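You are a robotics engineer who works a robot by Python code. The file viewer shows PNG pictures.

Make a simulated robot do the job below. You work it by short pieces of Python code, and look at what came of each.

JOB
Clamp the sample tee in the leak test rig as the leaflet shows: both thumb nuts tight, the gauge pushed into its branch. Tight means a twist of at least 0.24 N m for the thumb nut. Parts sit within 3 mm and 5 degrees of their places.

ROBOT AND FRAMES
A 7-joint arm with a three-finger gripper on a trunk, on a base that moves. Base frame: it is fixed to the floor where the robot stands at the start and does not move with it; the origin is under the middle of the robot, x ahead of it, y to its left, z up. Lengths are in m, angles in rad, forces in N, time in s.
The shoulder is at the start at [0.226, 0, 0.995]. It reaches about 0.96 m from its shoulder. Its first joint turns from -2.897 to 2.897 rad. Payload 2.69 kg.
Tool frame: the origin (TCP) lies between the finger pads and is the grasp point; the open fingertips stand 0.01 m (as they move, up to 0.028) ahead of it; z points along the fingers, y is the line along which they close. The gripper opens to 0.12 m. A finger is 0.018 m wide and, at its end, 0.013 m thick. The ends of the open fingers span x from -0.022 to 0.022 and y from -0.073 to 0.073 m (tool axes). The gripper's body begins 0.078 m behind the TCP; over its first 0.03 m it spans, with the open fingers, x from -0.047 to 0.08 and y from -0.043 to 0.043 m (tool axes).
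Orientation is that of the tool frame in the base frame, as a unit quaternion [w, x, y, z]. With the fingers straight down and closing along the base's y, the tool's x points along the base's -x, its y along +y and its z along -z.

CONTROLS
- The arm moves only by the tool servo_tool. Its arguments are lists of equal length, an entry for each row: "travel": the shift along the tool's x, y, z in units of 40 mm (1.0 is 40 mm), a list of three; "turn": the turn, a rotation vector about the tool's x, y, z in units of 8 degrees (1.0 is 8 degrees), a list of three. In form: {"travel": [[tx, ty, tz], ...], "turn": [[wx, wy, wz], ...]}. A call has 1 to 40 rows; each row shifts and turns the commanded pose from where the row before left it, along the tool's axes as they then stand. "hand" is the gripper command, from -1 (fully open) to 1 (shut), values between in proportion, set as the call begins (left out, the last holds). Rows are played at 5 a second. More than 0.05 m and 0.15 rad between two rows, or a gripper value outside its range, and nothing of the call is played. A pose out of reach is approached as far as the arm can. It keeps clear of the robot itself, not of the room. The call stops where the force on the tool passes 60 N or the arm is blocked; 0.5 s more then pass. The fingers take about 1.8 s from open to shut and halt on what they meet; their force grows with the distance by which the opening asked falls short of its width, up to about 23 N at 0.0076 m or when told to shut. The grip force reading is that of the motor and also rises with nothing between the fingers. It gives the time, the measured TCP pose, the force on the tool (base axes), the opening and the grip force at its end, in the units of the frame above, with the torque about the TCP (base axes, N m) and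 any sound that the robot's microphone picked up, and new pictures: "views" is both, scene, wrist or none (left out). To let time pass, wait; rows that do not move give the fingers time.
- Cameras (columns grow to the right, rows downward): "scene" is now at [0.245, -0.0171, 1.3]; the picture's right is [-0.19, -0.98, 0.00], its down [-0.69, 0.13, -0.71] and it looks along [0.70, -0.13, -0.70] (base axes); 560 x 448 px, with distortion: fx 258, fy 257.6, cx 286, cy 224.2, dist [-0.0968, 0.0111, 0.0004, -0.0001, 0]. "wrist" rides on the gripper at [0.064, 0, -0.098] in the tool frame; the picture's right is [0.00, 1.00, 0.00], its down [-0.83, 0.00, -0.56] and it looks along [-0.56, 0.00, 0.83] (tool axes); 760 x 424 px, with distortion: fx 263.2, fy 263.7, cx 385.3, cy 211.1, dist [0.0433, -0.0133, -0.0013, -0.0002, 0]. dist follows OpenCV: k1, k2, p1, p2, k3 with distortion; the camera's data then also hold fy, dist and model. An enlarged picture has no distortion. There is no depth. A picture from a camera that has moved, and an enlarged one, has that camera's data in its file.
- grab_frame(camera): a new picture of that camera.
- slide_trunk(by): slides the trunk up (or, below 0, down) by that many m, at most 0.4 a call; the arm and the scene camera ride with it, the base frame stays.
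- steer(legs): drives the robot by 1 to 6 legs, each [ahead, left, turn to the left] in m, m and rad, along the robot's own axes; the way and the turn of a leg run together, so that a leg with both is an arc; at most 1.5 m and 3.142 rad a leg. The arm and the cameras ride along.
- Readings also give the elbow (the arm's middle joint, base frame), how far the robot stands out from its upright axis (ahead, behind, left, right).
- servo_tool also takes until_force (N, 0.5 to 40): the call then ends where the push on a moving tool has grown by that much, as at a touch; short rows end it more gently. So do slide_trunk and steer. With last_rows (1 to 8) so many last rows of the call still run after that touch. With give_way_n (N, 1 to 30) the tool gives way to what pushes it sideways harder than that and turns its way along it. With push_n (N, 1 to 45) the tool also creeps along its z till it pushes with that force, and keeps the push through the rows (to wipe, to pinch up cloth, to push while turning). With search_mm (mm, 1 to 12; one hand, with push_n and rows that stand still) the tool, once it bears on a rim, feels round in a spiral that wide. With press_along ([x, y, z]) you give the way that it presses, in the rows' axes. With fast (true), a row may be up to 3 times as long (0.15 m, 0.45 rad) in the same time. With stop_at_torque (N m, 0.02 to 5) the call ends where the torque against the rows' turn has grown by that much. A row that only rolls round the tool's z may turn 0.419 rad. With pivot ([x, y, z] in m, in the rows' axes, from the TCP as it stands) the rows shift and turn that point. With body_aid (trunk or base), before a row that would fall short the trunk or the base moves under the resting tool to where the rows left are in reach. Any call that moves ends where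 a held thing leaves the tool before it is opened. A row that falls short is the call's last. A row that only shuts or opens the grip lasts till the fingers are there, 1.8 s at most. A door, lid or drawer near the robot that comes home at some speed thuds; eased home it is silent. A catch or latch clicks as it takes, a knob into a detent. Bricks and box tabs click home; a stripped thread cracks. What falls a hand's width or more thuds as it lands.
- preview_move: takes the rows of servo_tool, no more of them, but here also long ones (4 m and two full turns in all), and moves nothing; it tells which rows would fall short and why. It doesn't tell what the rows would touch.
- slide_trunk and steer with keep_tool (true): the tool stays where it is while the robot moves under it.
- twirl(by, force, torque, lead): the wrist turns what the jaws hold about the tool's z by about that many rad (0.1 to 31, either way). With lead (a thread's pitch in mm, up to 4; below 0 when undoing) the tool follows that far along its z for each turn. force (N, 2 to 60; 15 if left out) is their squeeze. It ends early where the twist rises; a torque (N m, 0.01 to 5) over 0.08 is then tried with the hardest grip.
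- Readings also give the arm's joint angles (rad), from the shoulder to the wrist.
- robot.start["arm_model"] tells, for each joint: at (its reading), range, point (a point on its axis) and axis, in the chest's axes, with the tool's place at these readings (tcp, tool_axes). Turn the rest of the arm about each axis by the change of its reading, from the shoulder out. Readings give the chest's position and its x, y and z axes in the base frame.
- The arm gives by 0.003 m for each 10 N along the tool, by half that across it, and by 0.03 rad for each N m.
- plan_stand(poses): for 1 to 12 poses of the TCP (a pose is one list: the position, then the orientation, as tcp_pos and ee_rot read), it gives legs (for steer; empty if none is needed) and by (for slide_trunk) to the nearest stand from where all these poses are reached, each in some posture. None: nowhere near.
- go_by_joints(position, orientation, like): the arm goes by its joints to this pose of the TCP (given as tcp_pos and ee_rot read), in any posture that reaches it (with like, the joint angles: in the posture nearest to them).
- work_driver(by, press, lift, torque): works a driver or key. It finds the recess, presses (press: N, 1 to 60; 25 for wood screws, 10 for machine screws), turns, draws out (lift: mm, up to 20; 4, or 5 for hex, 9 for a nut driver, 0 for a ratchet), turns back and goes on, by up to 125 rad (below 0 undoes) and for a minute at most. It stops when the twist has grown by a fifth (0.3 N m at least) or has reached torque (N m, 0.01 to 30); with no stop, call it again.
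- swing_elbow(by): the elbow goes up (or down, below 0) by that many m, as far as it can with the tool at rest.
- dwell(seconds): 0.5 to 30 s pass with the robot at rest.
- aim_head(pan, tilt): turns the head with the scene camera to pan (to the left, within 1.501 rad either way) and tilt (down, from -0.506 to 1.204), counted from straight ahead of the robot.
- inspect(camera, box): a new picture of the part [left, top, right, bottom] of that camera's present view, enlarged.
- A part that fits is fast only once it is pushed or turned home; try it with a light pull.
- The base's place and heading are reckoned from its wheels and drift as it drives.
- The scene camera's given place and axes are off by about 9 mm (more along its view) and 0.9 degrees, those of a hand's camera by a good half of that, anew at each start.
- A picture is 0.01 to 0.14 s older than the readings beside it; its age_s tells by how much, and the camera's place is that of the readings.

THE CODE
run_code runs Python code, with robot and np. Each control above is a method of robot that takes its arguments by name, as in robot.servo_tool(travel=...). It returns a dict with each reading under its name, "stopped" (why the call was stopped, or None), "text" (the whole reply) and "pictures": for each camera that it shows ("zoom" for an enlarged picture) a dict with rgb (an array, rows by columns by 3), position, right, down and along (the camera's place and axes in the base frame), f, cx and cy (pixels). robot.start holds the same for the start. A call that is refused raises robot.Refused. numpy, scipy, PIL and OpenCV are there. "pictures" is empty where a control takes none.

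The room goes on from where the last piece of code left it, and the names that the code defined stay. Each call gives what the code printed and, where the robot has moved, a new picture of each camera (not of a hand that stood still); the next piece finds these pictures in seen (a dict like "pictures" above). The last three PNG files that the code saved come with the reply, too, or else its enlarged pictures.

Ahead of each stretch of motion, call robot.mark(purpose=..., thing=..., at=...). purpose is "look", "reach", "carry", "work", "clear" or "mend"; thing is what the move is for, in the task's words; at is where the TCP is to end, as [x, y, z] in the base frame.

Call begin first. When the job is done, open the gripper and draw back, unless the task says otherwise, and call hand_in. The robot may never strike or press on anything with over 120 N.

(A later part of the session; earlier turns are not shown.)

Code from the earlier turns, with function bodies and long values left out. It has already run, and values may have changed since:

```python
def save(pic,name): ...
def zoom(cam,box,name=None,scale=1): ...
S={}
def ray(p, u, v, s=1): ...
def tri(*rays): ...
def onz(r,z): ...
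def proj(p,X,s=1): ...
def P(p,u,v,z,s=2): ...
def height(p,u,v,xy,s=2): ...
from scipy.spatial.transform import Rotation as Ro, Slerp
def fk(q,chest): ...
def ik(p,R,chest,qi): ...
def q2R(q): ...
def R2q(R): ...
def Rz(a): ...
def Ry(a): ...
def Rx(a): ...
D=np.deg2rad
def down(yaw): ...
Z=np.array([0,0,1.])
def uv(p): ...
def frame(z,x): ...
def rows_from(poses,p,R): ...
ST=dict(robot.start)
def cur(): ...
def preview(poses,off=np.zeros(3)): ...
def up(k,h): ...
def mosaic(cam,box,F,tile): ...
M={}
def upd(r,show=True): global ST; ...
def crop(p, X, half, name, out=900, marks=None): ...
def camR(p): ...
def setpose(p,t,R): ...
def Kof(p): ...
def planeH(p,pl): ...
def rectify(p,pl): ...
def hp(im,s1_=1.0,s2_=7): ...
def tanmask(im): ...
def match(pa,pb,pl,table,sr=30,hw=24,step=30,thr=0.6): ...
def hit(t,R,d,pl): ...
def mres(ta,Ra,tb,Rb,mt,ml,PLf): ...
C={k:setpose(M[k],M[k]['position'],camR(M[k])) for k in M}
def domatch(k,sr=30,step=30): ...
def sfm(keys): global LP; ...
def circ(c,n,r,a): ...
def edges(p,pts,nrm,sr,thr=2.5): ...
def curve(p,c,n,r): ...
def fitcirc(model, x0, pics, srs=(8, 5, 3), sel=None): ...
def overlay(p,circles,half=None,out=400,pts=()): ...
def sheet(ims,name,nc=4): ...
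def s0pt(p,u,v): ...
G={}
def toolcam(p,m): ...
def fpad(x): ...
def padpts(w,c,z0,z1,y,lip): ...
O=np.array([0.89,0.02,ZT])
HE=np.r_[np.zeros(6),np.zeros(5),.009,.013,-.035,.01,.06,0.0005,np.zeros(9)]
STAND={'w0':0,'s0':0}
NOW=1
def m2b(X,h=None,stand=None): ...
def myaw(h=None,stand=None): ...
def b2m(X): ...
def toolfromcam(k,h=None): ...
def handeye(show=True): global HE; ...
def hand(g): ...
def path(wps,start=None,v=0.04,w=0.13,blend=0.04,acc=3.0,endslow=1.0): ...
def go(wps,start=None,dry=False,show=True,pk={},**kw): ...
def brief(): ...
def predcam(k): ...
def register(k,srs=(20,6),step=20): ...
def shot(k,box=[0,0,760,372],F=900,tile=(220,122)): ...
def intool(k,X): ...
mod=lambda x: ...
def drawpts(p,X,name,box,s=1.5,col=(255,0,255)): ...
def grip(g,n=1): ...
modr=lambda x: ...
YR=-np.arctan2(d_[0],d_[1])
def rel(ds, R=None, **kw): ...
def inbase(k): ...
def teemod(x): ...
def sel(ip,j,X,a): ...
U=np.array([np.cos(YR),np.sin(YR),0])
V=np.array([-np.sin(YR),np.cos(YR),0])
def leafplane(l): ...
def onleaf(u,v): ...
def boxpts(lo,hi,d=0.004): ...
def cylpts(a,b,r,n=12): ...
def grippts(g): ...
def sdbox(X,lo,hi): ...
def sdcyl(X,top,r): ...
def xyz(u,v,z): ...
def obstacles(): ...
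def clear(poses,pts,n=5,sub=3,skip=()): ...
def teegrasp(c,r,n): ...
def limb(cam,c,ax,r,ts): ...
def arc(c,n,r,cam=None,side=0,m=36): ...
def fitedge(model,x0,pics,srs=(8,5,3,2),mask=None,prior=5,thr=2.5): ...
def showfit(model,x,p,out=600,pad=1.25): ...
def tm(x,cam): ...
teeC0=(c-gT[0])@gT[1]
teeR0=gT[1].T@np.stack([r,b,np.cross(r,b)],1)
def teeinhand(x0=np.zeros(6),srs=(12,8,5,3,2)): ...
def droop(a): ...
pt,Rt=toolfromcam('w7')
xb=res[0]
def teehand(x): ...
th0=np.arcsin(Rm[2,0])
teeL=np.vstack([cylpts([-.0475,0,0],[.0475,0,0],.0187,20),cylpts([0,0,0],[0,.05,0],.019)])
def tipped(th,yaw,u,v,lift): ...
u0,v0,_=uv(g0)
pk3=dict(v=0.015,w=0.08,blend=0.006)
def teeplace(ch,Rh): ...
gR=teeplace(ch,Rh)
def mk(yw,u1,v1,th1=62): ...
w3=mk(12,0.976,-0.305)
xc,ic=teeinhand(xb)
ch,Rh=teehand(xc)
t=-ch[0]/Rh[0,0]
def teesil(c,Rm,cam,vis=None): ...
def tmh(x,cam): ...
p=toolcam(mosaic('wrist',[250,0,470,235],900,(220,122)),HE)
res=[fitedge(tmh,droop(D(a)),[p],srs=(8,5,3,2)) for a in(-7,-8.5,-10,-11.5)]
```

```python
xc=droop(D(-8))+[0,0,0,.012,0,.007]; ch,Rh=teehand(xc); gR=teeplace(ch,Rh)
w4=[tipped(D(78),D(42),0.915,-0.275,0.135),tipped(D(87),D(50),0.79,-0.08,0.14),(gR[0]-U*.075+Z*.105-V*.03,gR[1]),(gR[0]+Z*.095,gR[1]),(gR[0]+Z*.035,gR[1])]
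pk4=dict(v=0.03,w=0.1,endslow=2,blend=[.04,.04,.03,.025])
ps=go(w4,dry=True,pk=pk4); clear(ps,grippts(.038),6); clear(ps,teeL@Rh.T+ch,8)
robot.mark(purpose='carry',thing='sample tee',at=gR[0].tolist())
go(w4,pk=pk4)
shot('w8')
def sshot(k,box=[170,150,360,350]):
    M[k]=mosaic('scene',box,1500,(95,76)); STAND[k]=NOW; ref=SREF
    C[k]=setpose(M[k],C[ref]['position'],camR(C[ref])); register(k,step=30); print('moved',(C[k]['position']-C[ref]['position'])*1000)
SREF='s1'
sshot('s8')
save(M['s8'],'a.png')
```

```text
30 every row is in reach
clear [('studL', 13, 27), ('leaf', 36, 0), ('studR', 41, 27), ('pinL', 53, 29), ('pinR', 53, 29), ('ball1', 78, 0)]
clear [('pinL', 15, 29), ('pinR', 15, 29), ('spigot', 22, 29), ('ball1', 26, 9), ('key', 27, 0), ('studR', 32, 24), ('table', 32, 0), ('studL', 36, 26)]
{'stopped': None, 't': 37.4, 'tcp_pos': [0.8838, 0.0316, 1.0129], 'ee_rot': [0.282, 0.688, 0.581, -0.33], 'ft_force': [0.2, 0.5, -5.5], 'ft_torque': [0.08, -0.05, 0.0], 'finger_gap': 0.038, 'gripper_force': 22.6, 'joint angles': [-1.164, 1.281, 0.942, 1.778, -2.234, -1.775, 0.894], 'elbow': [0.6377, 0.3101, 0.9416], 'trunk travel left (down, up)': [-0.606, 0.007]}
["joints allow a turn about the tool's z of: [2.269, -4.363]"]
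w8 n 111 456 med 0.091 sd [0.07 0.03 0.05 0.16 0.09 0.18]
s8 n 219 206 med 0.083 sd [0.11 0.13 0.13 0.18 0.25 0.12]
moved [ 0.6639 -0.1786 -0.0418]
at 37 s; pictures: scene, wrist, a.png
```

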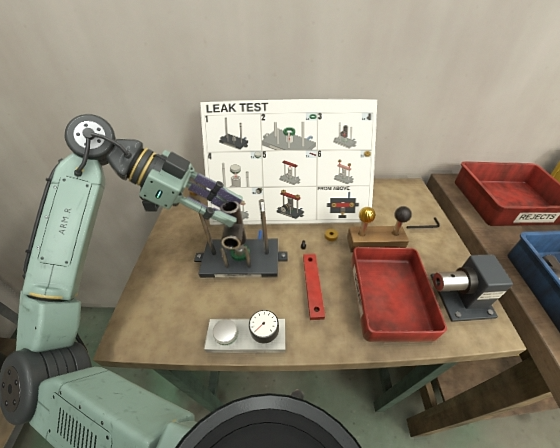

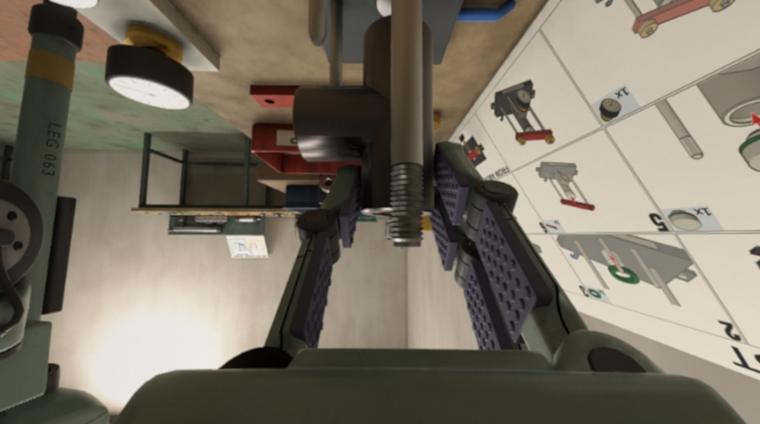

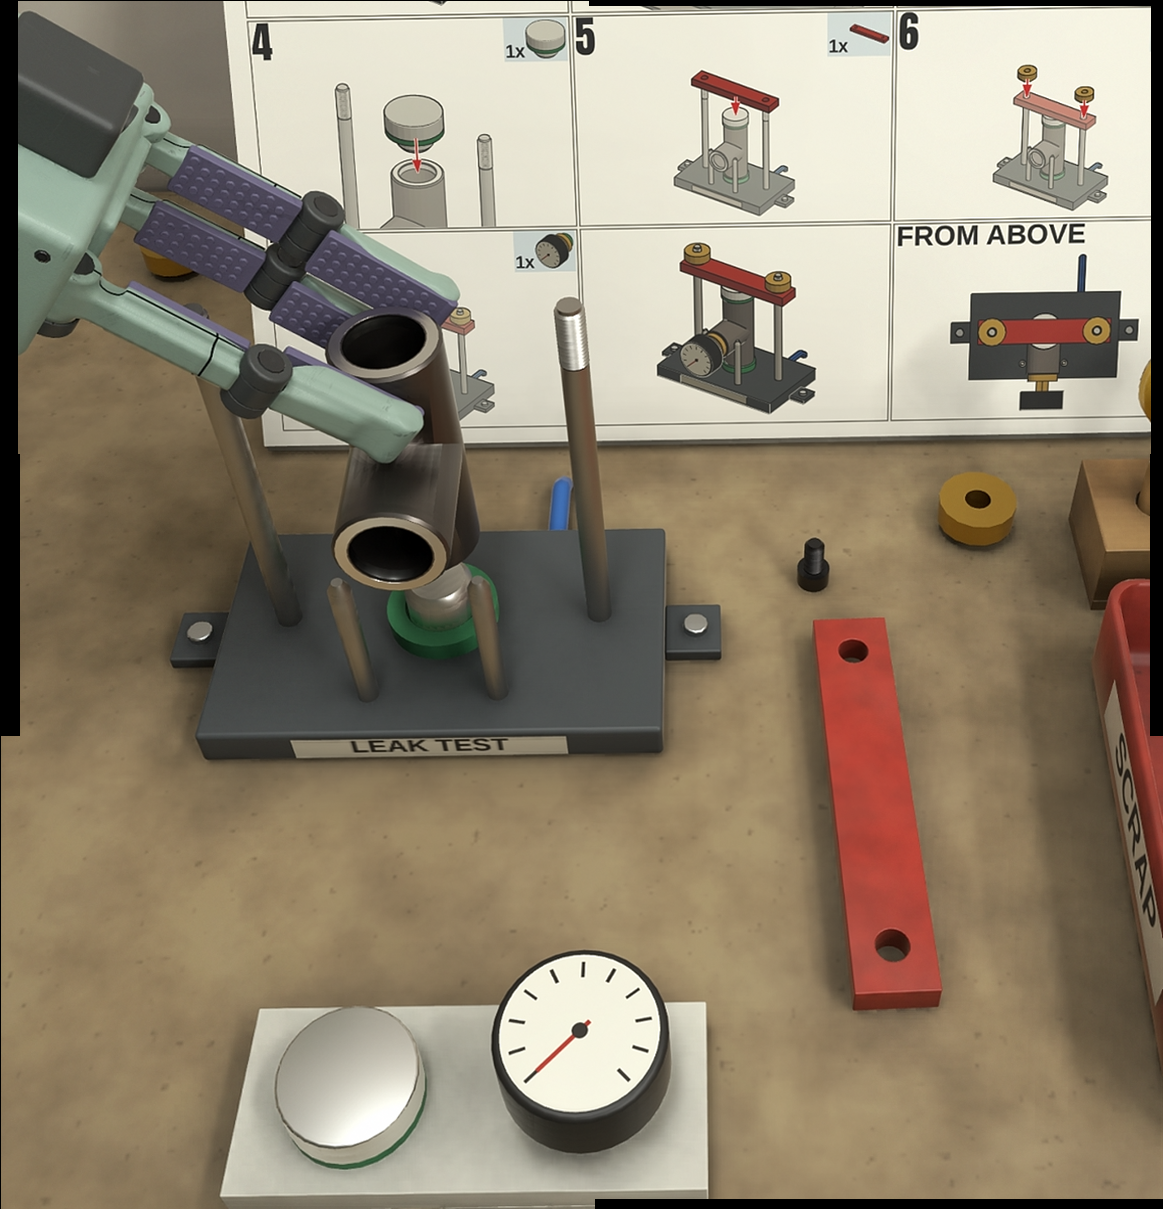

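```python
robot.mark(purpose='carry',thing='sample tee',at=gR[0].tolist())
upd(robot.swing_elbow(by=0.07),False); brief()
shot('w9'); sshot('s9',[190,180,285,290]); handeye(4)
pt,Rt=toolfromcam('w9')
c0=pt+Rt@ch; R0_=Rt@Rh
pics=[inbase('s9'),inbase('w9')]
def tmw(x,cam):
    c=c0+x[:3];Rm=Ro.from_rotvec(x[3:6]).as_matrix()@R0_
    if cam[2]>1.2:
        o=teesil(c,Rm,cam,(1,0,1)); return o[:4]+o[5:]
    o=teesil(c,Rm,cam,(0,0,0)); return o[:2]+o[3:]+[arc(c+Rm[:,0]*.048,Rm[:,0],.018,cam,-1)]
xw=fitedge(tmw,np.zeros(6),pics,srs=(8,5,3,2,2))
cw=c0+xw[:3];Rw=Ro.from_rotvec(xw[3:]).as_matrix()@R0_; B=np.stack([U,V,Z],1); sp=m2b(G['spigot'][:3])
print('centre-spigot',(cw-sp)@B,'axes',(B.T@Rw).T)
sheet([showfit(tmw,xw,p,650) for p in pics],'a.png',2)
```

```text
{'stopped': None, 't': 38.4, 'tcp_pos': [0.8835, 0.0322, 1.0127], 'ee_rot': [0.284, 0.687, 0.581, -0.331], 'ft_force': [0.7, 1.3, -4.8], 'ft_torque': [0.05, -0.08, -0.02], 'finger_gap': 0.038, 'gripper_force': 22.8, 'joint angles': [-1.292, 1.511, 1.168, 1.773, -2.436, -1.59, 1.07], 'elbow': [0.6013, 0.3376, 1.0152], 'trunk travel left (down, up)': [-0.606, 0.007]}
w9 n 109 462 med 0.092 sd [0.07 0.03 0.05 0.15 0.09 0.18]
s9 n 3 44 med 0.065 sd [2.4  3.97 2.73 3.72 5.29 4.5 ]
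moved [-1.391   4.9935 -6.8095]
mount [ 2.8 -6.4 -6.2  2.6  7.3 -6. ] +- [0.2 0.2 0.4 0.5 0.5 0.8]
map [ -9.6  -3.   12.4   2.3 -37.2] +- [0.2 0.2 0.4 0.7 0.8]
pad [  8.9  13.  -37.    9.6  60.3   1.4] stands [-2.3  1.5  1.2  0.   0.   0.   0.   0.   0. ]
w5 [-0.3 -0.4 -0.1  0.2 -0.2  1.6 -0.5  0.3  0.3  2.3 -0.4 -1.5]
w6 [-1.  -0.5 -0.3  1.7  0.3  1.9  0.9  0.1 -0.6  2.6 -0.  -1.5]
w8 [-0.3  0.3 -0.3 -0.1  1.3  1.6  0.3  0.2 -0.4  0.5 -1.5 -1.1]
w9 [-0.   0.2  0.6 -2.   1.7  0.2  0.4  0.2  0.8 -1.5 -1.5 -1.4]
fit [-0.0002  0.0005 -0.      0.016  -0.0083 -0.0271] med 0.71 479
centre-spigot [ 0.0004 -0.0007  0.0701] axes [[-0.0089 -0.0198  0.9998]
 [-0.9997  0.0227 -0.0084]
 [-0.0225 -0.9995 -0.02  ]]
at 38 s; pictures: scene, wrist, a.png
```

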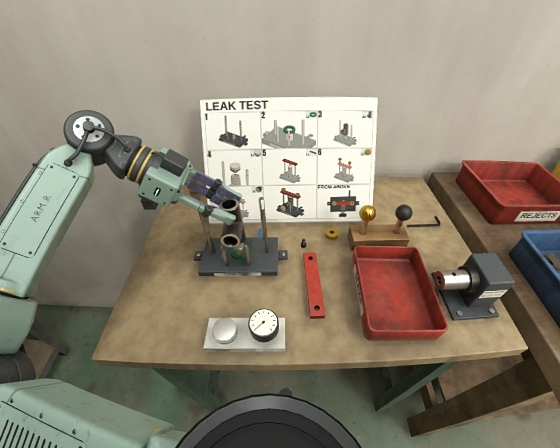

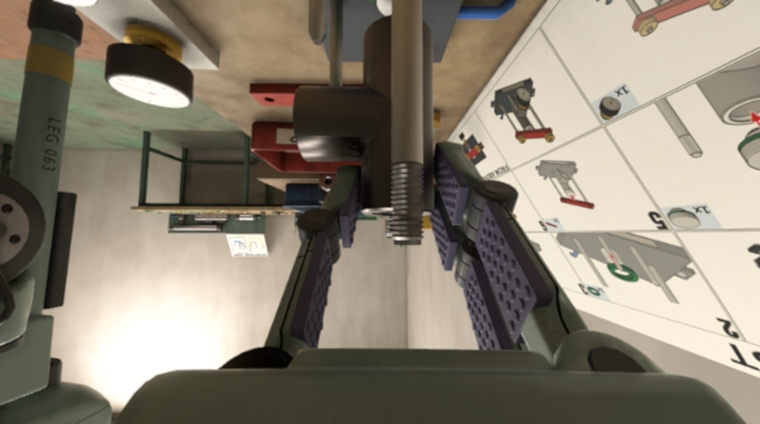

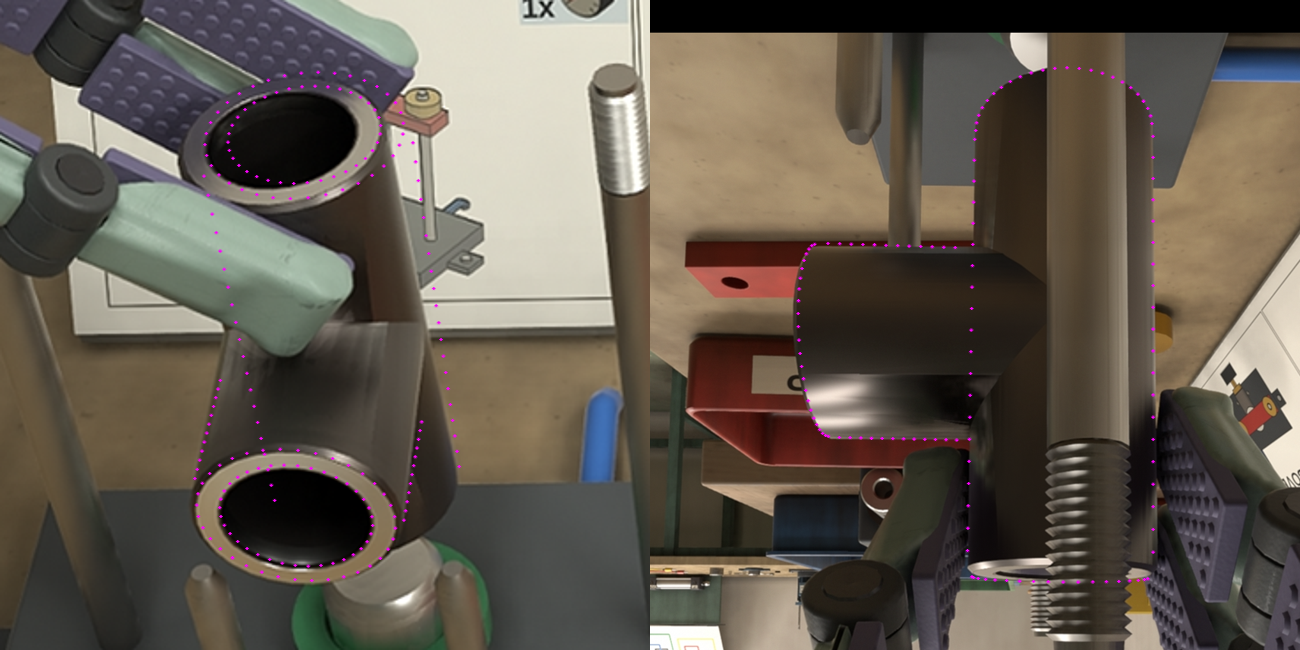

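```python
def sshot(k,box=[170,150,360,350],srs=(20,6)):
    M[k]=mosaic('scene',box,1500,(95,76)); STAND[k]=NOW; ref=SREF
    dR=camR(M[k])@camR(M[ref]).T
    C[k]=setpose(M[k],C[ref]['position']+(M[k]['position']-M[ref]['position'])/(1+HE[10]),dR@camR(C[ref])); register(k,srs,step=30); print('moved',(C[k]['position']-C[ref]['position'])*1000,'reported',(M[k]['position']-M[ref]['position'])*1000)
sshot('s9',srs=(30,10,6))
print(ST['text'])
for ks,kw in(('s8','w8'),('s9','w9')):
    pt,Rt=toolfromcam(kw); c0=pt+Rt@ch; R0_=Rt@Rh
    pics=[inbase(ks),inbase(kw)]
    for a in(-0.02,0,0.02):
        xw=fitedge(tmw,np.r_[V*a*.033,U*a],pics,srs=(10,8,5,3,2,2))
        cw=c0+xw[:3];Rw=Ro.from_rotvec(xw[3:]).as_matrix()@R0_
        print('centre-spigot',(cw-sp)@B,'axes',(B.T@Rw).T[:2].ravel(),'inhand',(cw-pt)@Rt)
sheet([showfit(tmw,xw,p,650) for p in pics],'a.png',2)
```

```text
s9 n 218 202 med 0.083 sd [0.11 0.13 0.14 0.18 0.26 0.12]
moved [ 0.9072 -0.1818 -5.1985] reported [ 0.8  0.  -5. ]
t: 38.4
tcp_pos: [0.8835, 0.0322, 1.0127]
ee_rot: [0.284, 0.687, 0.581, -0.331]
ft_force: [0.7, 1.3, -4.8]
ft_torque: [0.05, -0.08, -0.02]
finger_gap: 0.038
gripper_force: 22.8
joint angles: [-1.292, 1.511, 1.168, 1.773, -2.436, -1.59, 1.07]
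elbow: [0.6013, 0.3376, 1.0152]
trunk travel left (down, up): [-0.606, 0.007]
robot x, y, heading: [0.2447, -0.002, -0.007]
stands out: [0.722, 0.306, 0.406, 0.306]
chest position: [0.373, -0.0002, 1.024]
chest axes: [[1.0, -0.0029, -0.0005], [0.0029, 1.0, 0.0], [0.0005, 0.0, 1.0]]
head pan, tilt: [-0.19, 0.78]
fit [ 0.0002  0.0016 -0.0001 -0.0212  0.0016  0.02  ] med 0.37 605
centre-spigot [0.0007 0.0002 0.0692] axes [-0.0046  0.0121  0.9999 -0.9997 -0.024  -0.0043] inhand [ 0.0267 -0.      0.0404]
fit [ 0.0002  0.0016 -0.0001 -0.0212  0.0016  0.02  ] med 0.37 605
centre-spigot [0.0007 0.0002 0.0692] axes [-0.0046  0.0121  0.9999 -0.9997 -0.024  -0.0043] inhand [ 0.0267 -0.      0.0404]
fit [ 0.0002  0.0016 -0.0001 -0.0212  0.0016  0.02  ] med 0.37 605
centre-spigot [0.0007 0.0002 0.0692] axes [-0.0046  0.0121  0.9999 -0.9997 -0.024  -0.0043] inhand [ 0.0267 -0.      0.0404]
fit [ 0.0002  0.0016 -0.0002 -0.0211  0.0015  0.0196] med 0.39 607
centre-spigot [0.0006 0.0004 0.07  ] axes [-0.0058  0.0182  0.9998 -0.9997 -0.0242 -0.0054] inhand [ 0.0267 -0.0001  0.0404]
fit [ 0.0002  0.0016 -0.0002 -0.0211  0.0015  0.0196] med 0.39 607
centre-spigot [0.0006 0.0004 0.07  ] axes [-0.0058  0.0182  0.9998 -0.9997 -0.0242 -0.0054] inhand [ 0.0267 -0.0001  0.0404]
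fit [ 0.0002  0.0016 -0.0002 -0.0211  0.0015  0.0196] med 0.39 607
centre-spigot [0.0006 0.0004 0.07  ] axes [-0.0058  0.0182  0.9998 -0.9997 -0.0242 -0.0054] inhand [ 0.0267 -0.0001  0.0404]
at 38 s; pictures: a.png
```

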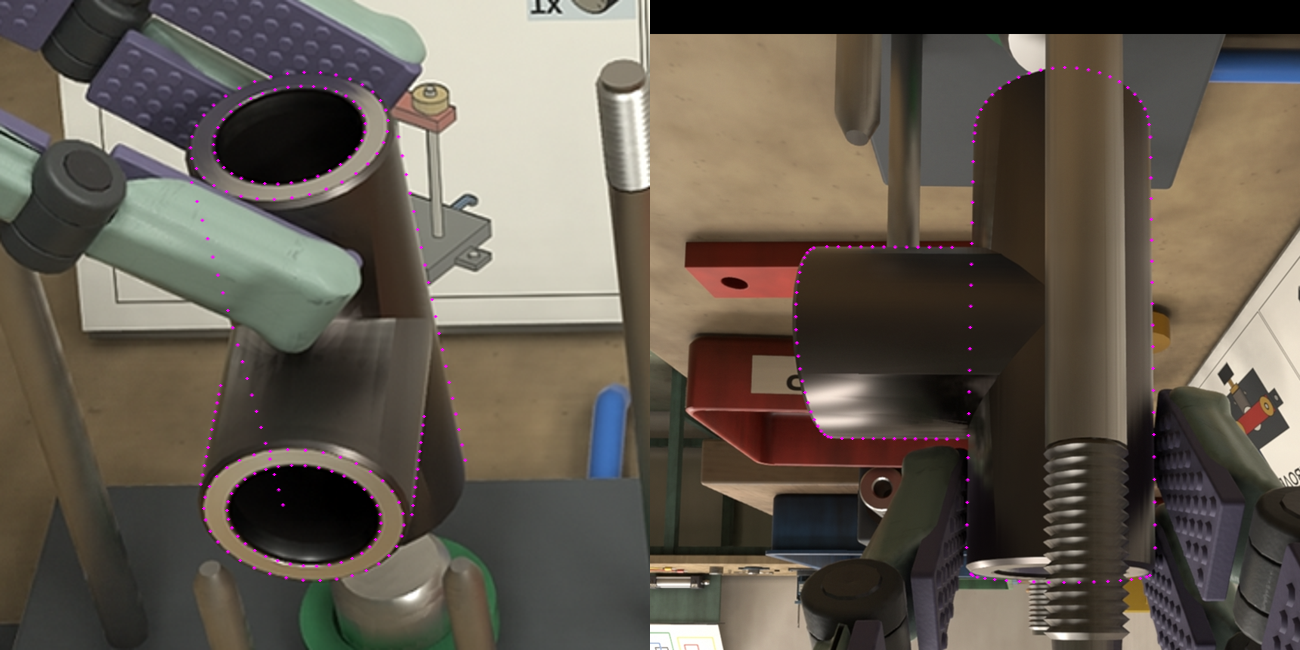

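```python
ZB=m2b(O)[2]; OB=obstacles()
ch=(cw-pt)@Rt; Rh=Rt.T@Rw; gR=teeplace(ch,Rh); print(pt,gR[0]); clear([gR],grippts(.038)); clear([gR],grippts(.052))
ps=[(gR[0]+Z*h,gR[1]) for h in(0.032,0.028,0.024,0.020,0.016,0.012,0.008,0.005,0.003,0.0015,0.0,-0.001,-0.002)]
def rows(ps,start,**kw):
    T,Wv=rows_from(ps,*start); upd(robot.servo_tool(travel=T,turn=Wv,**kw),False); brief()
robot.mark(purpose='carry',thing='sample tee',at=gR[0].tolist())
rows(ps,(pt,Rt),until_force=7)
```

```text
[0.8835 0.0324 1.0133] [0.8833 0.0311 0.9776]
clear [('studL', 7, 0), ('pinR', 24, 0), ('pinL', 25, 0), ('studR', 38, 0), ('spigot', 46, 0)]
clear [('studL', 7, 0), ('pinR', 24, 0), ('pinL', 24, 0), ('studR', 42, 0), ('spigot', 48, 0)]
{'stopped': "stopped in row 13: the force on the tool changed by as much as was asked; the commanded pose now lies on the row's line, as far along as the tool got", 't': 41.9, 'tcp_pos': [0.8838, 0.0329, 0.9772], 'ee_rot': [0.272, 0.696, 0.576, -0.33], 'ft_force': [-0.1, 0.1, -3.2], 'ft_torque': [0.08, -0.05, 0.01], 'finger_gap': 0.038, 'gripper_force': 22.6, 'joint angles': [-1.29, 1.459, 1.216, 1.794, -2.372, -1.593, 1.105], 'elbow': [0.6032, 0.338, 0.9982], 'trunk travel left (down, up)': [-0.603, 0.011]}
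["joints allow a turn about the tool's z of: [2.094, -4.538]", "stopped in row 13: the force on the tool changed by as much as was asked; the commanded pose now lies on the row's line, as far along as the tool got"]
at 42 s; pictures: scene, wrist
```

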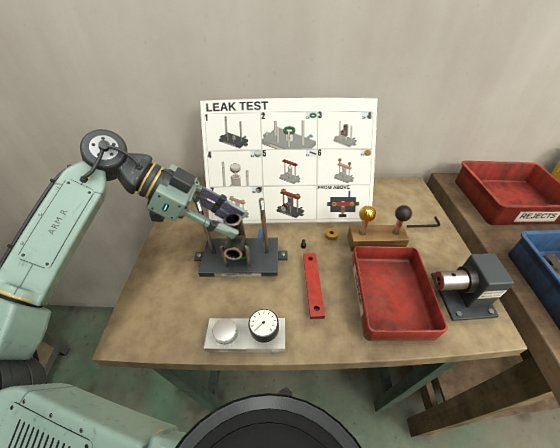

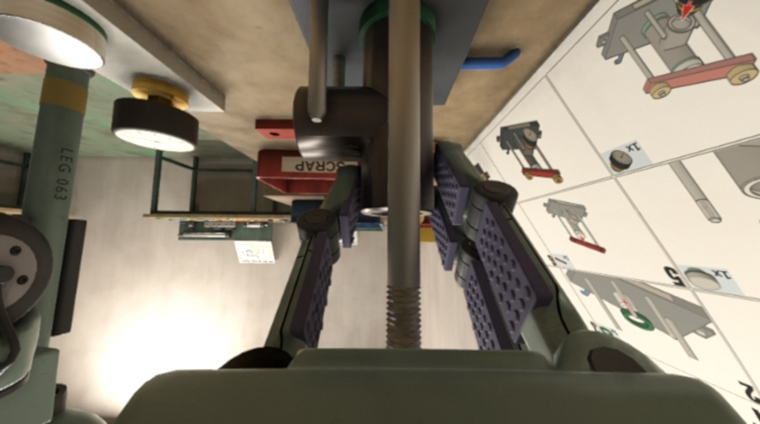

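```python
shot('w10'); sshot('s10'); handeye(2); ZB=m2b(O)[2]
sb=inbase('s1'); pics=[inbase(k) for k in('s1','s0','w1','w10')]
x0=m2b(tri(ray(C['s1'],445.5,746,.5),ray(C['s0'],*s0pt(S['gauge'],348,505)))[0]); print(x0)
def plugm(x,cam):
    c=np.array([x[0],x[1],x[2]])
    return [arc(c,Z,x[3]-.0008),limb(cam,c,Z,x[3],np.linspace(-.002,-.012,10)),arc(c-Z*x[4],Z,x[3],cam,1),arc(c-Z*x[5],Z,x[3],cam,1)]
xp=fitedge(plugm,np.r_[x0,.021,.012,.015],pics,srs=(10,8,5,3,2))
ims=[showfit(plugm,xp,p,350) for p in pics]
pics=[inbase(k) for k in('s1','s0','w0','w8','w10')]
gc=m2b(tri(ray(C['s1'],562,722,.5),ray(C['s0'],*s0pt(S['gauge'],751,377)))[0])
def gaugem(x,cam):
    c=np.array([x[0],x[1],x[2]])
    return [arc(c,Z,x[3]),limb(cam,c,Z,x[4],np.linspace(-.003,-.019,12)),arc(c-Z*x[5],Z,x[4]-.0005,cam,1)]+([arc(c-Z*x[6],Z,x[8],cam,1),arc(c-Z*x[7],Z,x[8],cam,1)] if cam[2]<1.2 else [])
xg=fitedge(gaugem,np.r_[gc,.0225,.025,.022,.037,.043,.017],pics,srs=(10,8,5,3,2))
ims+=[showfit(gaugem,xg,p,350) for p in pics[1:]]
sheet(ims,'a.png',4); print(ZB)
crop(inbase('w10'),gc-Z*.025,220,'b.png',900)
```

```text
w10 n 96 384 med 0.081 sd [0.07 0.03 0.05 0.18 0.09 0.18]
s10 n 209 210 med 0.077 sd [0.11 0.13 0.14 0.19 0.26 0.12]
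moved [ 0.4398 -0.2139 -3.3145] reported [ 0.5  0.  -3.4]
mount [ 2.8 -6.4 -6.1  2.7  7.2 -5.9] +- [0.2 0.2 0.4 0.5 0.5 0.7]
map [ -9.6  -2.9  12.3   2.3 -37.2] +- [0.2 0.2 0.3 0.7 0.8]
pad [  8.9  13.  -36.9   9.6  60.3   1.4] stands [-2.3  1.5  1.2  0.   0.   0.   0.   0.   0. ]
w9 [-0.   0.4  0.6 -1.9  1.7  0.3  0.4  0.4  0.7 -1.4 -1.5 -1.3]
w10 [-0.4 -1.2 -0.1 -1.2  1.6  0.3  0.5  0.3  0.1  0.2 -1.8 -0.9]
[0.6971 0.0546 0.8928]
fit [0.6991 0.0549 0.891  0.021  0.0117 0.0117] med 0.36 557
fit [ 0.6866 -0.0141  0.9176  0.0225  0.0249  0.0227  0.0343  0.0424  0.0169] med 0.18 875
0.8592800350983529
b.png origin 316 155 scale 2.0454545454545454
at 42 s; pictures: a.png, b.png
```

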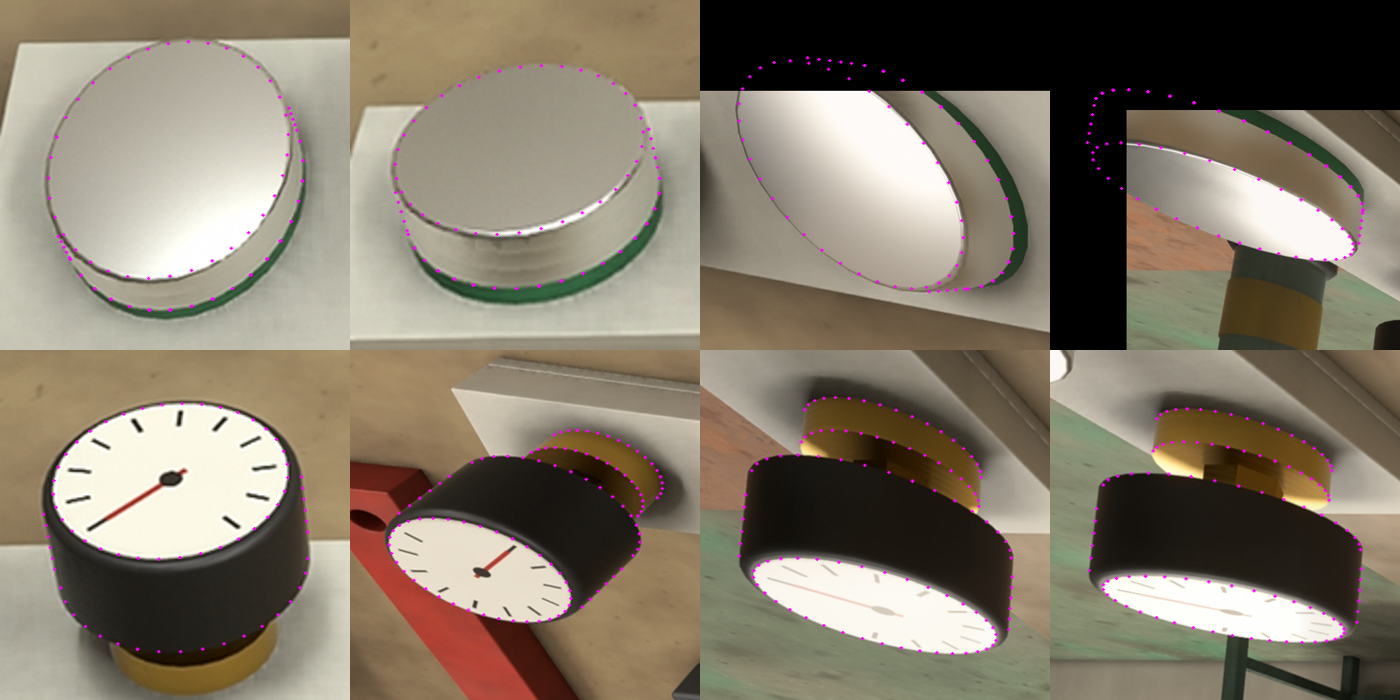

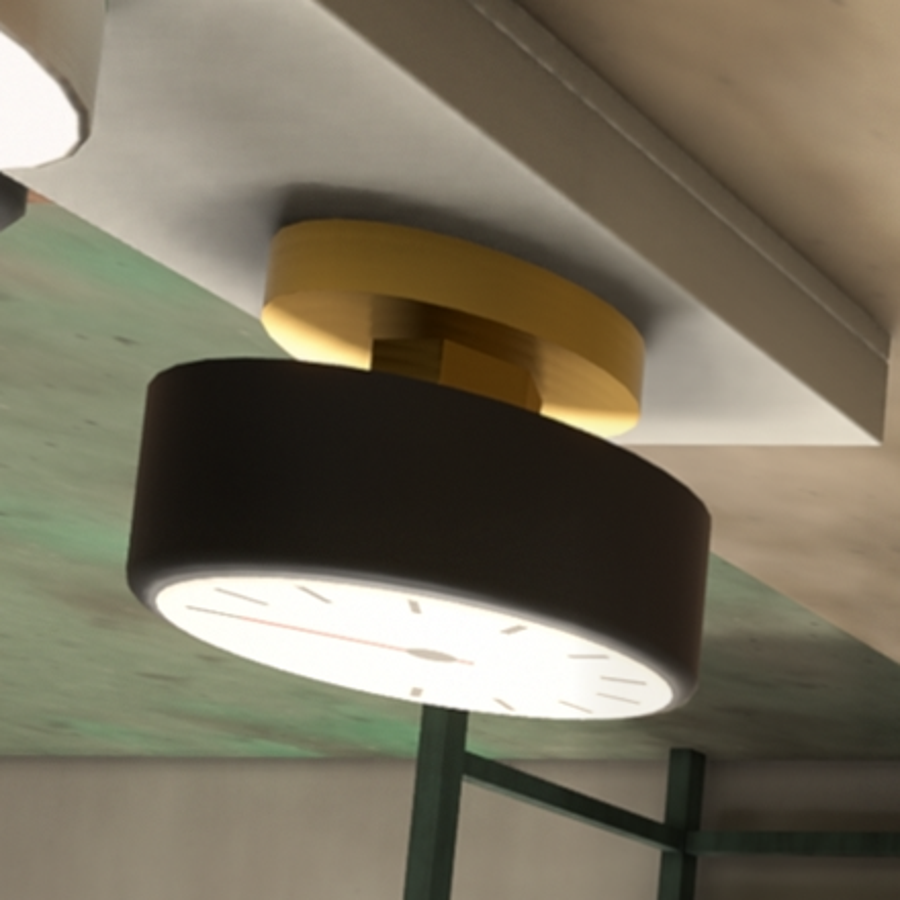

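```python
G['plug']=np.r_[b2m(xp[:3]),.021]; G['gauge']=np.r_[b2m(xg[:3]),.025]; gc=xg[:3].copy()
OB=obstacles(); spu=uv(m2b(G['spigot'][:3]))
OB['tee']=lambda X:np.minimum(sdcyl(X,np.array([spu[0],spu[1],ZB+.12]),.019),sdbox(X,[spu[0]-.05,spu[1]-.01,0],[spu[0],spu[1]+.01,ZB+.091]))
st=toolfromcam('w10')
for yaw in(-90,-45,0):
    Rp=down(YR+D(yaw)); pP=np.array([xp[0],xp[1],0.907])
    w5=[(st[0]+Z*.075+V*.01,st[1]),(xyz(.77,.19,1.045),Ro.from_matrix(np.stack([st[1],Rp])).mean([.4,.6]).as_matrix()),(pP+Z*.075,Rp),(pP+Z*.03,Rp)]
    ps=go(w5+[(pP,Rp)],start=st,dry=True,pk=dict(blend=.025)); clear([st]+ps,grippts(.06),7)
    q,e=ik(pP,Rp,np.array([.372,0,1.025]),np.array(ST['joint angles'])); print(q,e)
```

```text
14 would fall short: row 13 (row 13: joint 4 at its end (1 is at the shoulder); short by 0.015 m and 0.0 rad; the last pose is in reach with the trunk moved by -0.05 m; with body_aid the robot looks for a place from which the rows are in reach)
clear [('tee', 2, 0), ('stand', 5, 14), ('studL', 7, 0), ('table', 20, 14), ('pinL', 24, 0), ('pinR', 24, 0), ('gauge', 27, 14)]
[-1.4999  1.599   1.0998  2.5656 -2.0057 -1.7996  0.6288] 0.08750539040367145
16 would fall short: row 15 (row 15: joint 4 at its end (1 is at the shoulder); short by 0.011 m and 0.0 rad; the last pose is in reach with the trunk moved by -0.05 m; with body_aid the robot looks for a place from which the rows are in reach)
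clear [('tee', 2, 0), ('stand', 5, 16), ('studL', 7, 0), ('gauge', 16, 14), ('table', 20, 16), ('pinL', 24, 0), ('pinR', 24, 0)]
[-1.5818  1.7686  1.1464  2.5656 -2.0493 -1.6308 -0.0728] 0.08719317476230283
21 would fall short: row 20 (row 20: joint 4 at its end (1 is at the shoulder); short by 0.016 m and 0.0 rad; the last pose is in reach with the trunk moved by -0.05 m; with body_aid the robot looks for a place from which the rows are in reach)
clear [('gauge', 2, 19), ('tee', 2, 0), ('studL', 5, 7), ('stand', 5, 21), ('table', 20, 21), ('pinL', 24, 0), ('pinR', 24, 0)]
[-1.681   1.9902  1.1878  2.5656 -2.1263 -1.4212 -0.7391] 0.08706514715576653
at 42 s; pictures: scene, wrist
```

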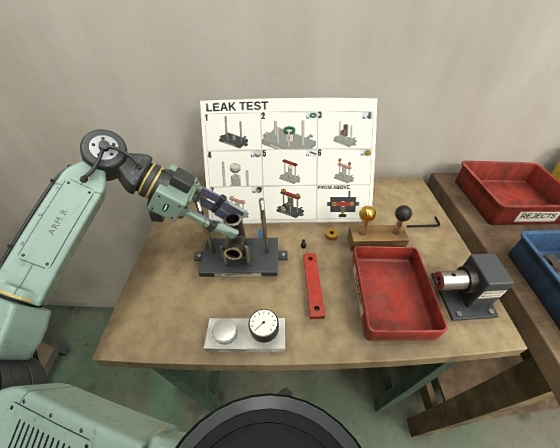

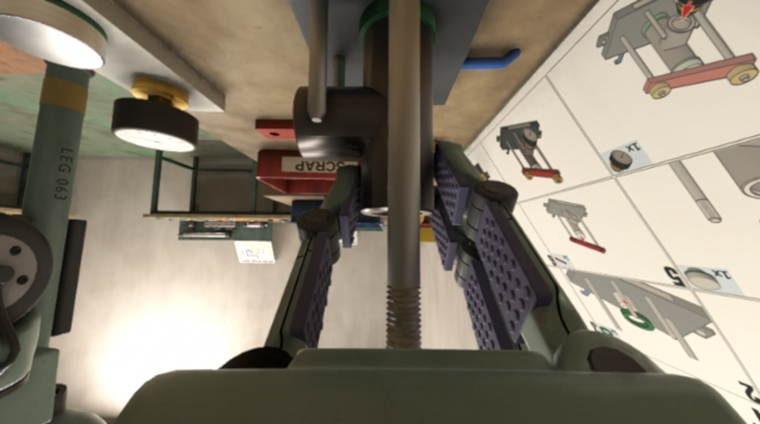

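```python
tl=D(12); Rp=frame(-Z*np.cos(tl)-V*np.sin(tl),V)
pP=np.array([xp[0],xp[1],xp[2]-0.009])-Rp[:,2]*.028
w5=[(st[0]+Z*.08+V*.005,st[1]),(xyz(.77,.19,1.05),Ro.from_matrix(np.stack([st[1],Rp])).mean([.4,.6]).as_matrix()),(pP+Z*.075,Rp),(pP+Z*.03,Rp)]
ps=go(w5+[(pP,Rp)],start=st,dry=True,pk=dict(blend=.025)); clear([st]+ps,grippts(.06),7)
q,e=ik(pP,Rp,np.array([.372,0,1.025]),np.array(ST['joint angles'])); print(q,e)
```

```text
13 every row is in reach
clear [('tee', 2, 0), ('stand', 3, 13), ('studL', 7, 0), ('table', 18, 13), ('pinL', 24, 0), ('pinR', 24, 0), ('gauge', 32, 11)]
[-1.6763  1.5967  1.1438  2.5276 -2.0992 -1.6503  0.8313] 4.0991192761386484e-05
at 42 s; pictures: scene, wrist
```

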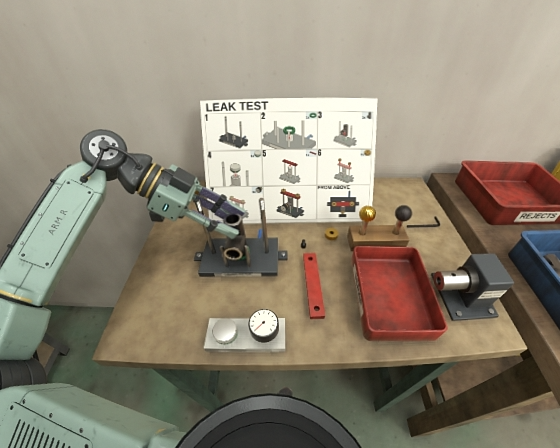

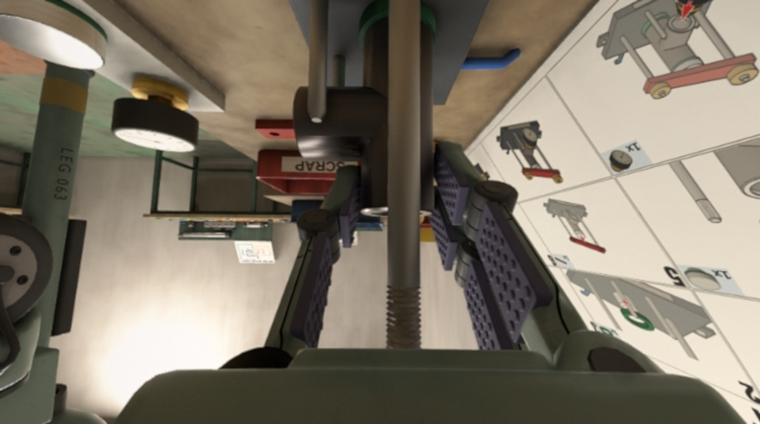

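```python
pP=np.array([xp[0],xp[1],xp[2]-0.0045])-Rp[:,2]*.0235
w5=w5[:2]+[(pP+Z*.075,Rp),(pP+Z*.025,Rp)]
robot.mark(purpose='clear',thing='sample tee',at=w5[0][0].tolist())
grip(0.058)
robot.mark(purpose='reach',thing='plug',at=pP.tolist())
go(w5,start=st,pk=dict(blend=.025,v=0.035))
shot('w11'); handeye(2)
print('plug in tool',intool('w11',G['plug'][:3]))
sheet([showfit(plugm,xp,inbase('w11'),500)],'a.png',1)
```

```text
{'stopped': None, 't': 42.6, 'tcp_pos': [0.8838, 0.0329, 0.9772], 'ee_rot': [0.272, 0.696, 0.576, -0.33], 'ft_force': [0.2, 0.8, 1.3], 'ft_torque': [0.0, 0.01, -0.04], 'finger_gap': 0.0577, 'gripper_force': 0.0, 'joint angles': [-1.29, 1.459, 1.216, 1.794, -2.372, -1.595, 1.105], 'elbow': [0.6047, 0.3325, 0.9975], 'trunk travel left (down, up)': [-0.603, 0.011]}
['mean force: [-0.73, -0.04, -0.86]', "joints allow a turn about the tool's z of: [2.094, -4.538]"]
{'stopped': None, 't': 45.6, 'tcp_pos': [0.6988, 0.0596, 0.9336], 'ee_rot': [0.068, 0.765, 0.636, -0.079], 'ft_force': [-0.1, 0.2, -0.3], 'ft_torque': [-0.02, 0.03, 0.03], 'finger_gap': 0.0577, 'gripper_force': 0.1, 'joint angles': [-1.688, 1.658, 1.089, 2.498, -2.176, -1.642, 0.85], 'elbow': [0.4608, 0.3539, 1.0728], 'trunk travel left (down, up)': [-0.603, 0.011]}
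["joints allow a turn about the tool's z of: [2.269, -1.047]"]
w11 n 81 66 med 0.093 sd [0.09 0.06 0.14 0.4  0.2  0.18]
mount [ 2.8 -6.3 -6.2  2.9  7.1 -6. ] +- [0.2 0.1 0.4 0.5 0.4 0.7]
map [ -9.7  -2.9  12.2   2.3 -36.8] +- [0.2 0.2 0.3 0.6 0.7]
pad [  8.9  13.  -37.    9.6  60.4   1.4] stands [-2.1  1.4  1.3  0.   0.   0.   0.   0.   0. ]
w10 [-0.5 -1.2 -0.1 -1.2  1.4  0.4  0.4  0.3  0.1  0.3 -2.  -0.8]
w11 [ 0.8 -0.1  0.1 -1.1  3.9  2.7  0.3 -0.   0.6 -0.4  1.2 -1.8]
plug in tool [0.0045 0.0001 0.0428]
at 46 s; pictures: scene, wrist, a.png
```

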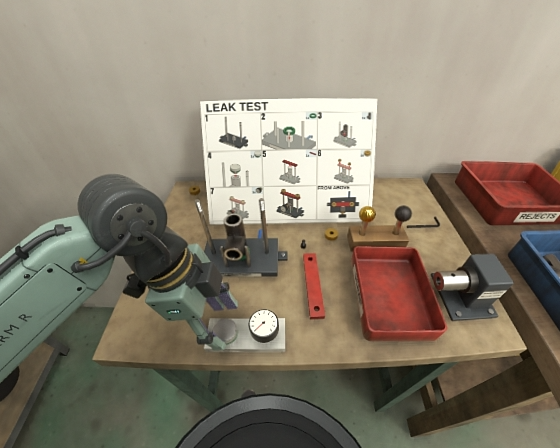

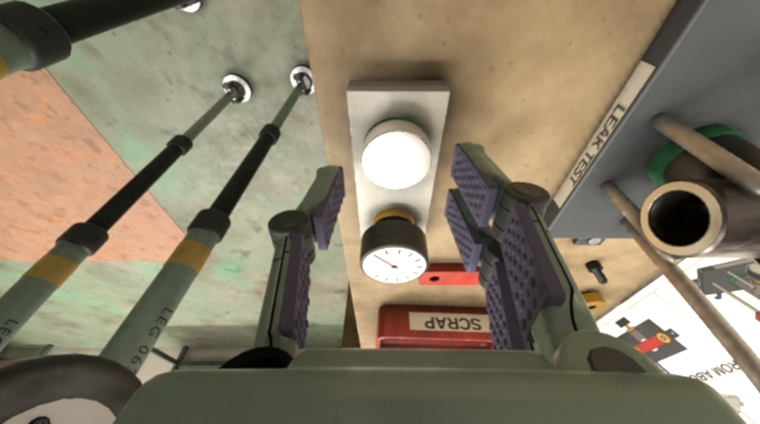

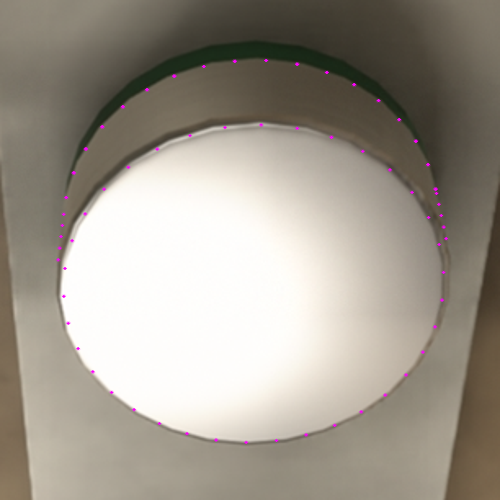

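```python
sshot('s11'); ZB=m2b(O)[2]; sp=m2b(G['spigot'][:3])
c0=np.array([sp[0],sp[1],ZB+.072]); R0_=np.stack([Z,-U,np.cross(Z,-U)],1)
def tms(x,cam):
    o=teesil(c0+x[:3],Ro.from_rotvec(x[3:6]).as_matrix()@R0_,cam,(1,0,1)); return o[:4]+o[5:]
pics=[inbase('s11'),inbase('w11')]
xs=fitedge(tms,np.zeros(6),pics,srs=(10,8,5,3,2)); print('offset uvz',xs[:3]@B,'rot',np.rad2deg(xs[3:]@B))
sheet([showfit(tms,xs,p,500) for p in pics],'a.png',2)
pc=m2b(G['plug'][:3]); pP=pc-Z*0.0045-Rp[:,2]*.0235
robot.mark(purpose='reach',thing='plug',at=pP.tolist())
go([(pP,Rp)],start=toolfromcam('w11'),pk=dict(v=0.012))
if np.linalg.norm(ST['ft_force'])<4: grip(0.033)
```

```text
s11 n 151 225 med 0.066 sd [0.14 0.12 0.21 0.17 0.37 0.12]
moved [ 0.2063 -0.2669 -2.008 ] reported [ 0.2 -0.1 -2.2]
fit [ 0.0002  0.0003 -0.0007 -0.0012 -0.      0.0019] med 0.39 599
offset uvz [ 0.0001  0.0003 -0.0007] rot [-0.067  -0.0126  0.1081]
{'stopped': None, 't': 46.8, 'tcp_pos': [0.7001, 0.0599, 0.9106], 'ee_rot': [0.068, 0.765, 0.636, -0.08], 'ft_force': [0.0, -0.2, -0.2], 'ft_torque': [-0.01, 0.01, -0.03], 'finger_gap': 0.0577, 'gripper_force': 0.1, 'joint angles': [-1.693, 1.621, 1.155, 2.525, -2.105, -1.623, 0.852], 'elbow': [0.4624, 0.3596, 1.0599], 'trunk travel left (down, up)': [-0.603, 0.011]}
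["joints allow a turn about the tool's z of: [2.269, -1.222]"]
{'stopped': None, 't': 47.8, 'tcp_pos': [0.7006, 0.0617, 0.9102], 'ee_rot': [0.068, 0.765, 0.636, -0.08], 'ft_force': [-0.6, 0.3, -1.1], 'ft_torque': [0.01, 0.02, 0.01], 'finger_gap': 0.0413, 'gripper_force': 18.2, 'joint angles': [-1.695, 1.621, 1.157, 2.524, -2.103, -1.627, 0.853], 'elbow': [0.4556, 0.359, 1.0593], 'trunk travel left (down, up)': [-0.603, 0.011]}
['mean force: [-0.19, 0.14, 0.1]', "joints allow a turn about the tool's z of: [2.269, -1.222]"]
at 48 s; pictures: scene, wrist, a.png
```

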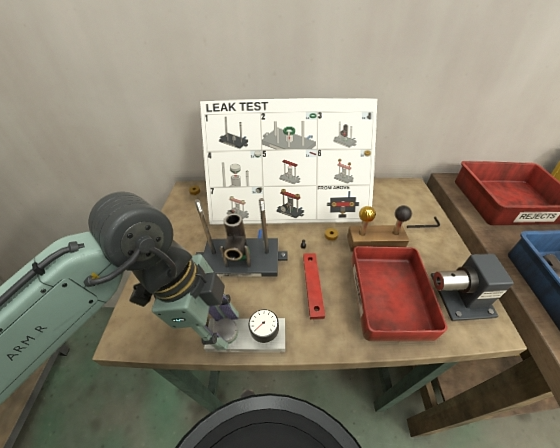

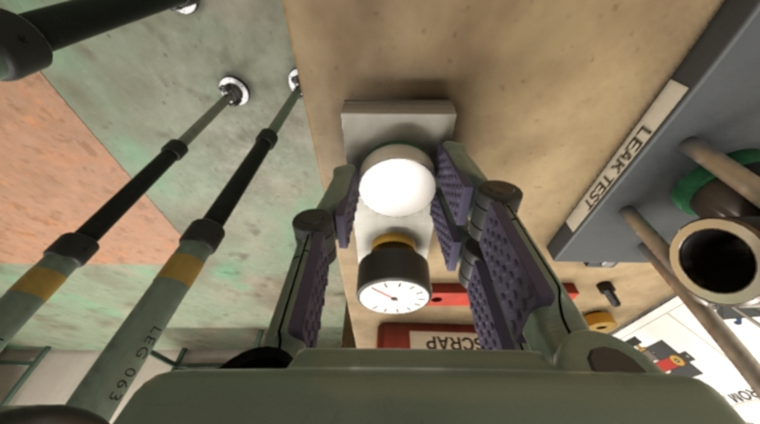

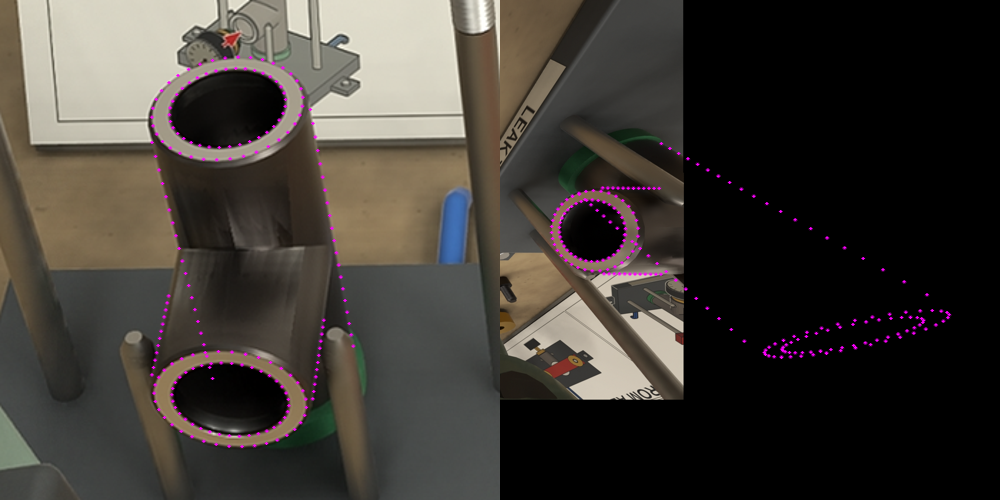

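```python
G['teeC']=np.r_[b2m(c0+xs[:3]),0]
ttop=c0+xs[:3]+Z*.048
pF=pP+(ttop+Z*.016-pc)
plugT=(cylpts(pc,pc-Z*.016,.021,4)-pP)@Rp; plugT=np.vstack([plugT,(cylpts(pc,pc-Z*.031,.013,6)-pP)@Rp])
w6=[(pP+Z*.06,Rp),(pF+Z*.05-U*.07,Rp),(pF+Z*.05,Rp),(pF+Z*.022,Rp)]
pk=dict(blend=[.025,.03,.015],v=0.03,endslow=1.5,acc=4)
ps=path(w6,(pP,Rp),**pk); clear(ps,grippts(.042)); clear(ps,plugT)
robot.mark(purpose='carry',thing='plug',at=pF.tolist())
go(w6,start=(pP,Rp),pk=pk)
shot('w12'); sshot('s12'); handeye(2)
pt,Rt=toolfromcam('w12'); c1=pt+Rt@(Rp.T@(pc-pP)); n1=Rt@(Rp.T@Z)
def plugw(x,cam):
    c=c1+x[:3]; n=n1+[x[3],x[4],0]; n/=np.linalg.norm(n)
    return [arc(c,n,.0203),limb(cam,c,n,.021,np.linspace(-.002,-.012,10)),arc(c-n*.0118,n,.021,cam,1),arc(c-n*.0158,n,.021,cam,1)]
pics=[inbase('s12'),inbase('w12')]
xw=fitedge(plugw,np.zeros(5),pics,srs=(6,4,3,2)); ttop=m2b(G['teeC'][:3])+Z*.048
print('plug top - tee top',(c1+xw[:3]-ttop)@B,'axis',(n1+[xw[3],xw[4],0])@B)
sheet([showfit(plugw,xw,p,600,2) for p in pics],'a.png',2)
```

```text
clear [('stand', 7, 0), ('table', 22, 0), ('tee', 26, 15), ('gauge', 27, 0), ('studL', 34, 10)]
clear [('stand', -10, 0), ('table', 5, 0), ('tee', 6, 15), ('gauge', 24, 3), ('studL', 34, 12)]
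{'stopped': None, 't': 51.3, 'tcp_pos': [0.8816, 0.0224, 1.035], 'ee_rot': [0.068, 0.765, 0.636, -0.08], 'ft_force': [0.2, -0.6, -0.7], 'ft_torque': [0.02, 0.02, 0.0], 'finger_gap': 0.0413, 'gripper_force': 18.9, 'joint angles': [-1.183, 1.911, 1.175, 1.857, -2.196, -1.702, 0.916], 'elbow': [0.6287, 0.2956, 1.159], 'trunk travel left (down, up)': [-0.603, 0.011]}
["joints allow a turn about the tool's z of: [2.269, -0.698]"]
w12 n 210 267 med 0.1 sd [0.06 0.03 0.03 0.08 0.15 0.1 ]
s12 n 230 184 med 0.082 sd [0.1  0.11 0.12 0.16 0.23 0.1 ]
moved [ 0.3557 -0.1714 -2.5336] reported [ 0.4 -0.1 -2.5]
mount [ 2.8 -6.3 -6.2  3.   7.1 -6.1] +- [0.2 0.1 0.4 0.4 0.4 0.7]
map [ -9.7  -2.8  12.2   2.2 -36.8] +- [0.2 0.2 0.3 0.6 0.7]
pad [  8.9  13.  -37.1   9.5  60.3   1.4] stands [-2.1  1.4  1.5  0.   0.   0.   0.   0.   0. ]
w11 [ 0.9 -0.1  0.1 -1.1  3.9  2.5  0.4  0.1  0.6 -0.4  1.1 -1.9]
w12 [-0.  -0.9  0.8 -0.5  1.3  3.6 -0.1  0.2  0.4  0.3 -0.1 -0.4]
fit [ 0.0001 -0.0008 -0.0005 -0.0007 -0.0033] med 0.41 273
plug top - tee top [ 0.0004 -0.0015  0.0382] axis [-0.0012 -0.0018  1.    ]
at 51 s; pictures: scene, wrist, a.png
```

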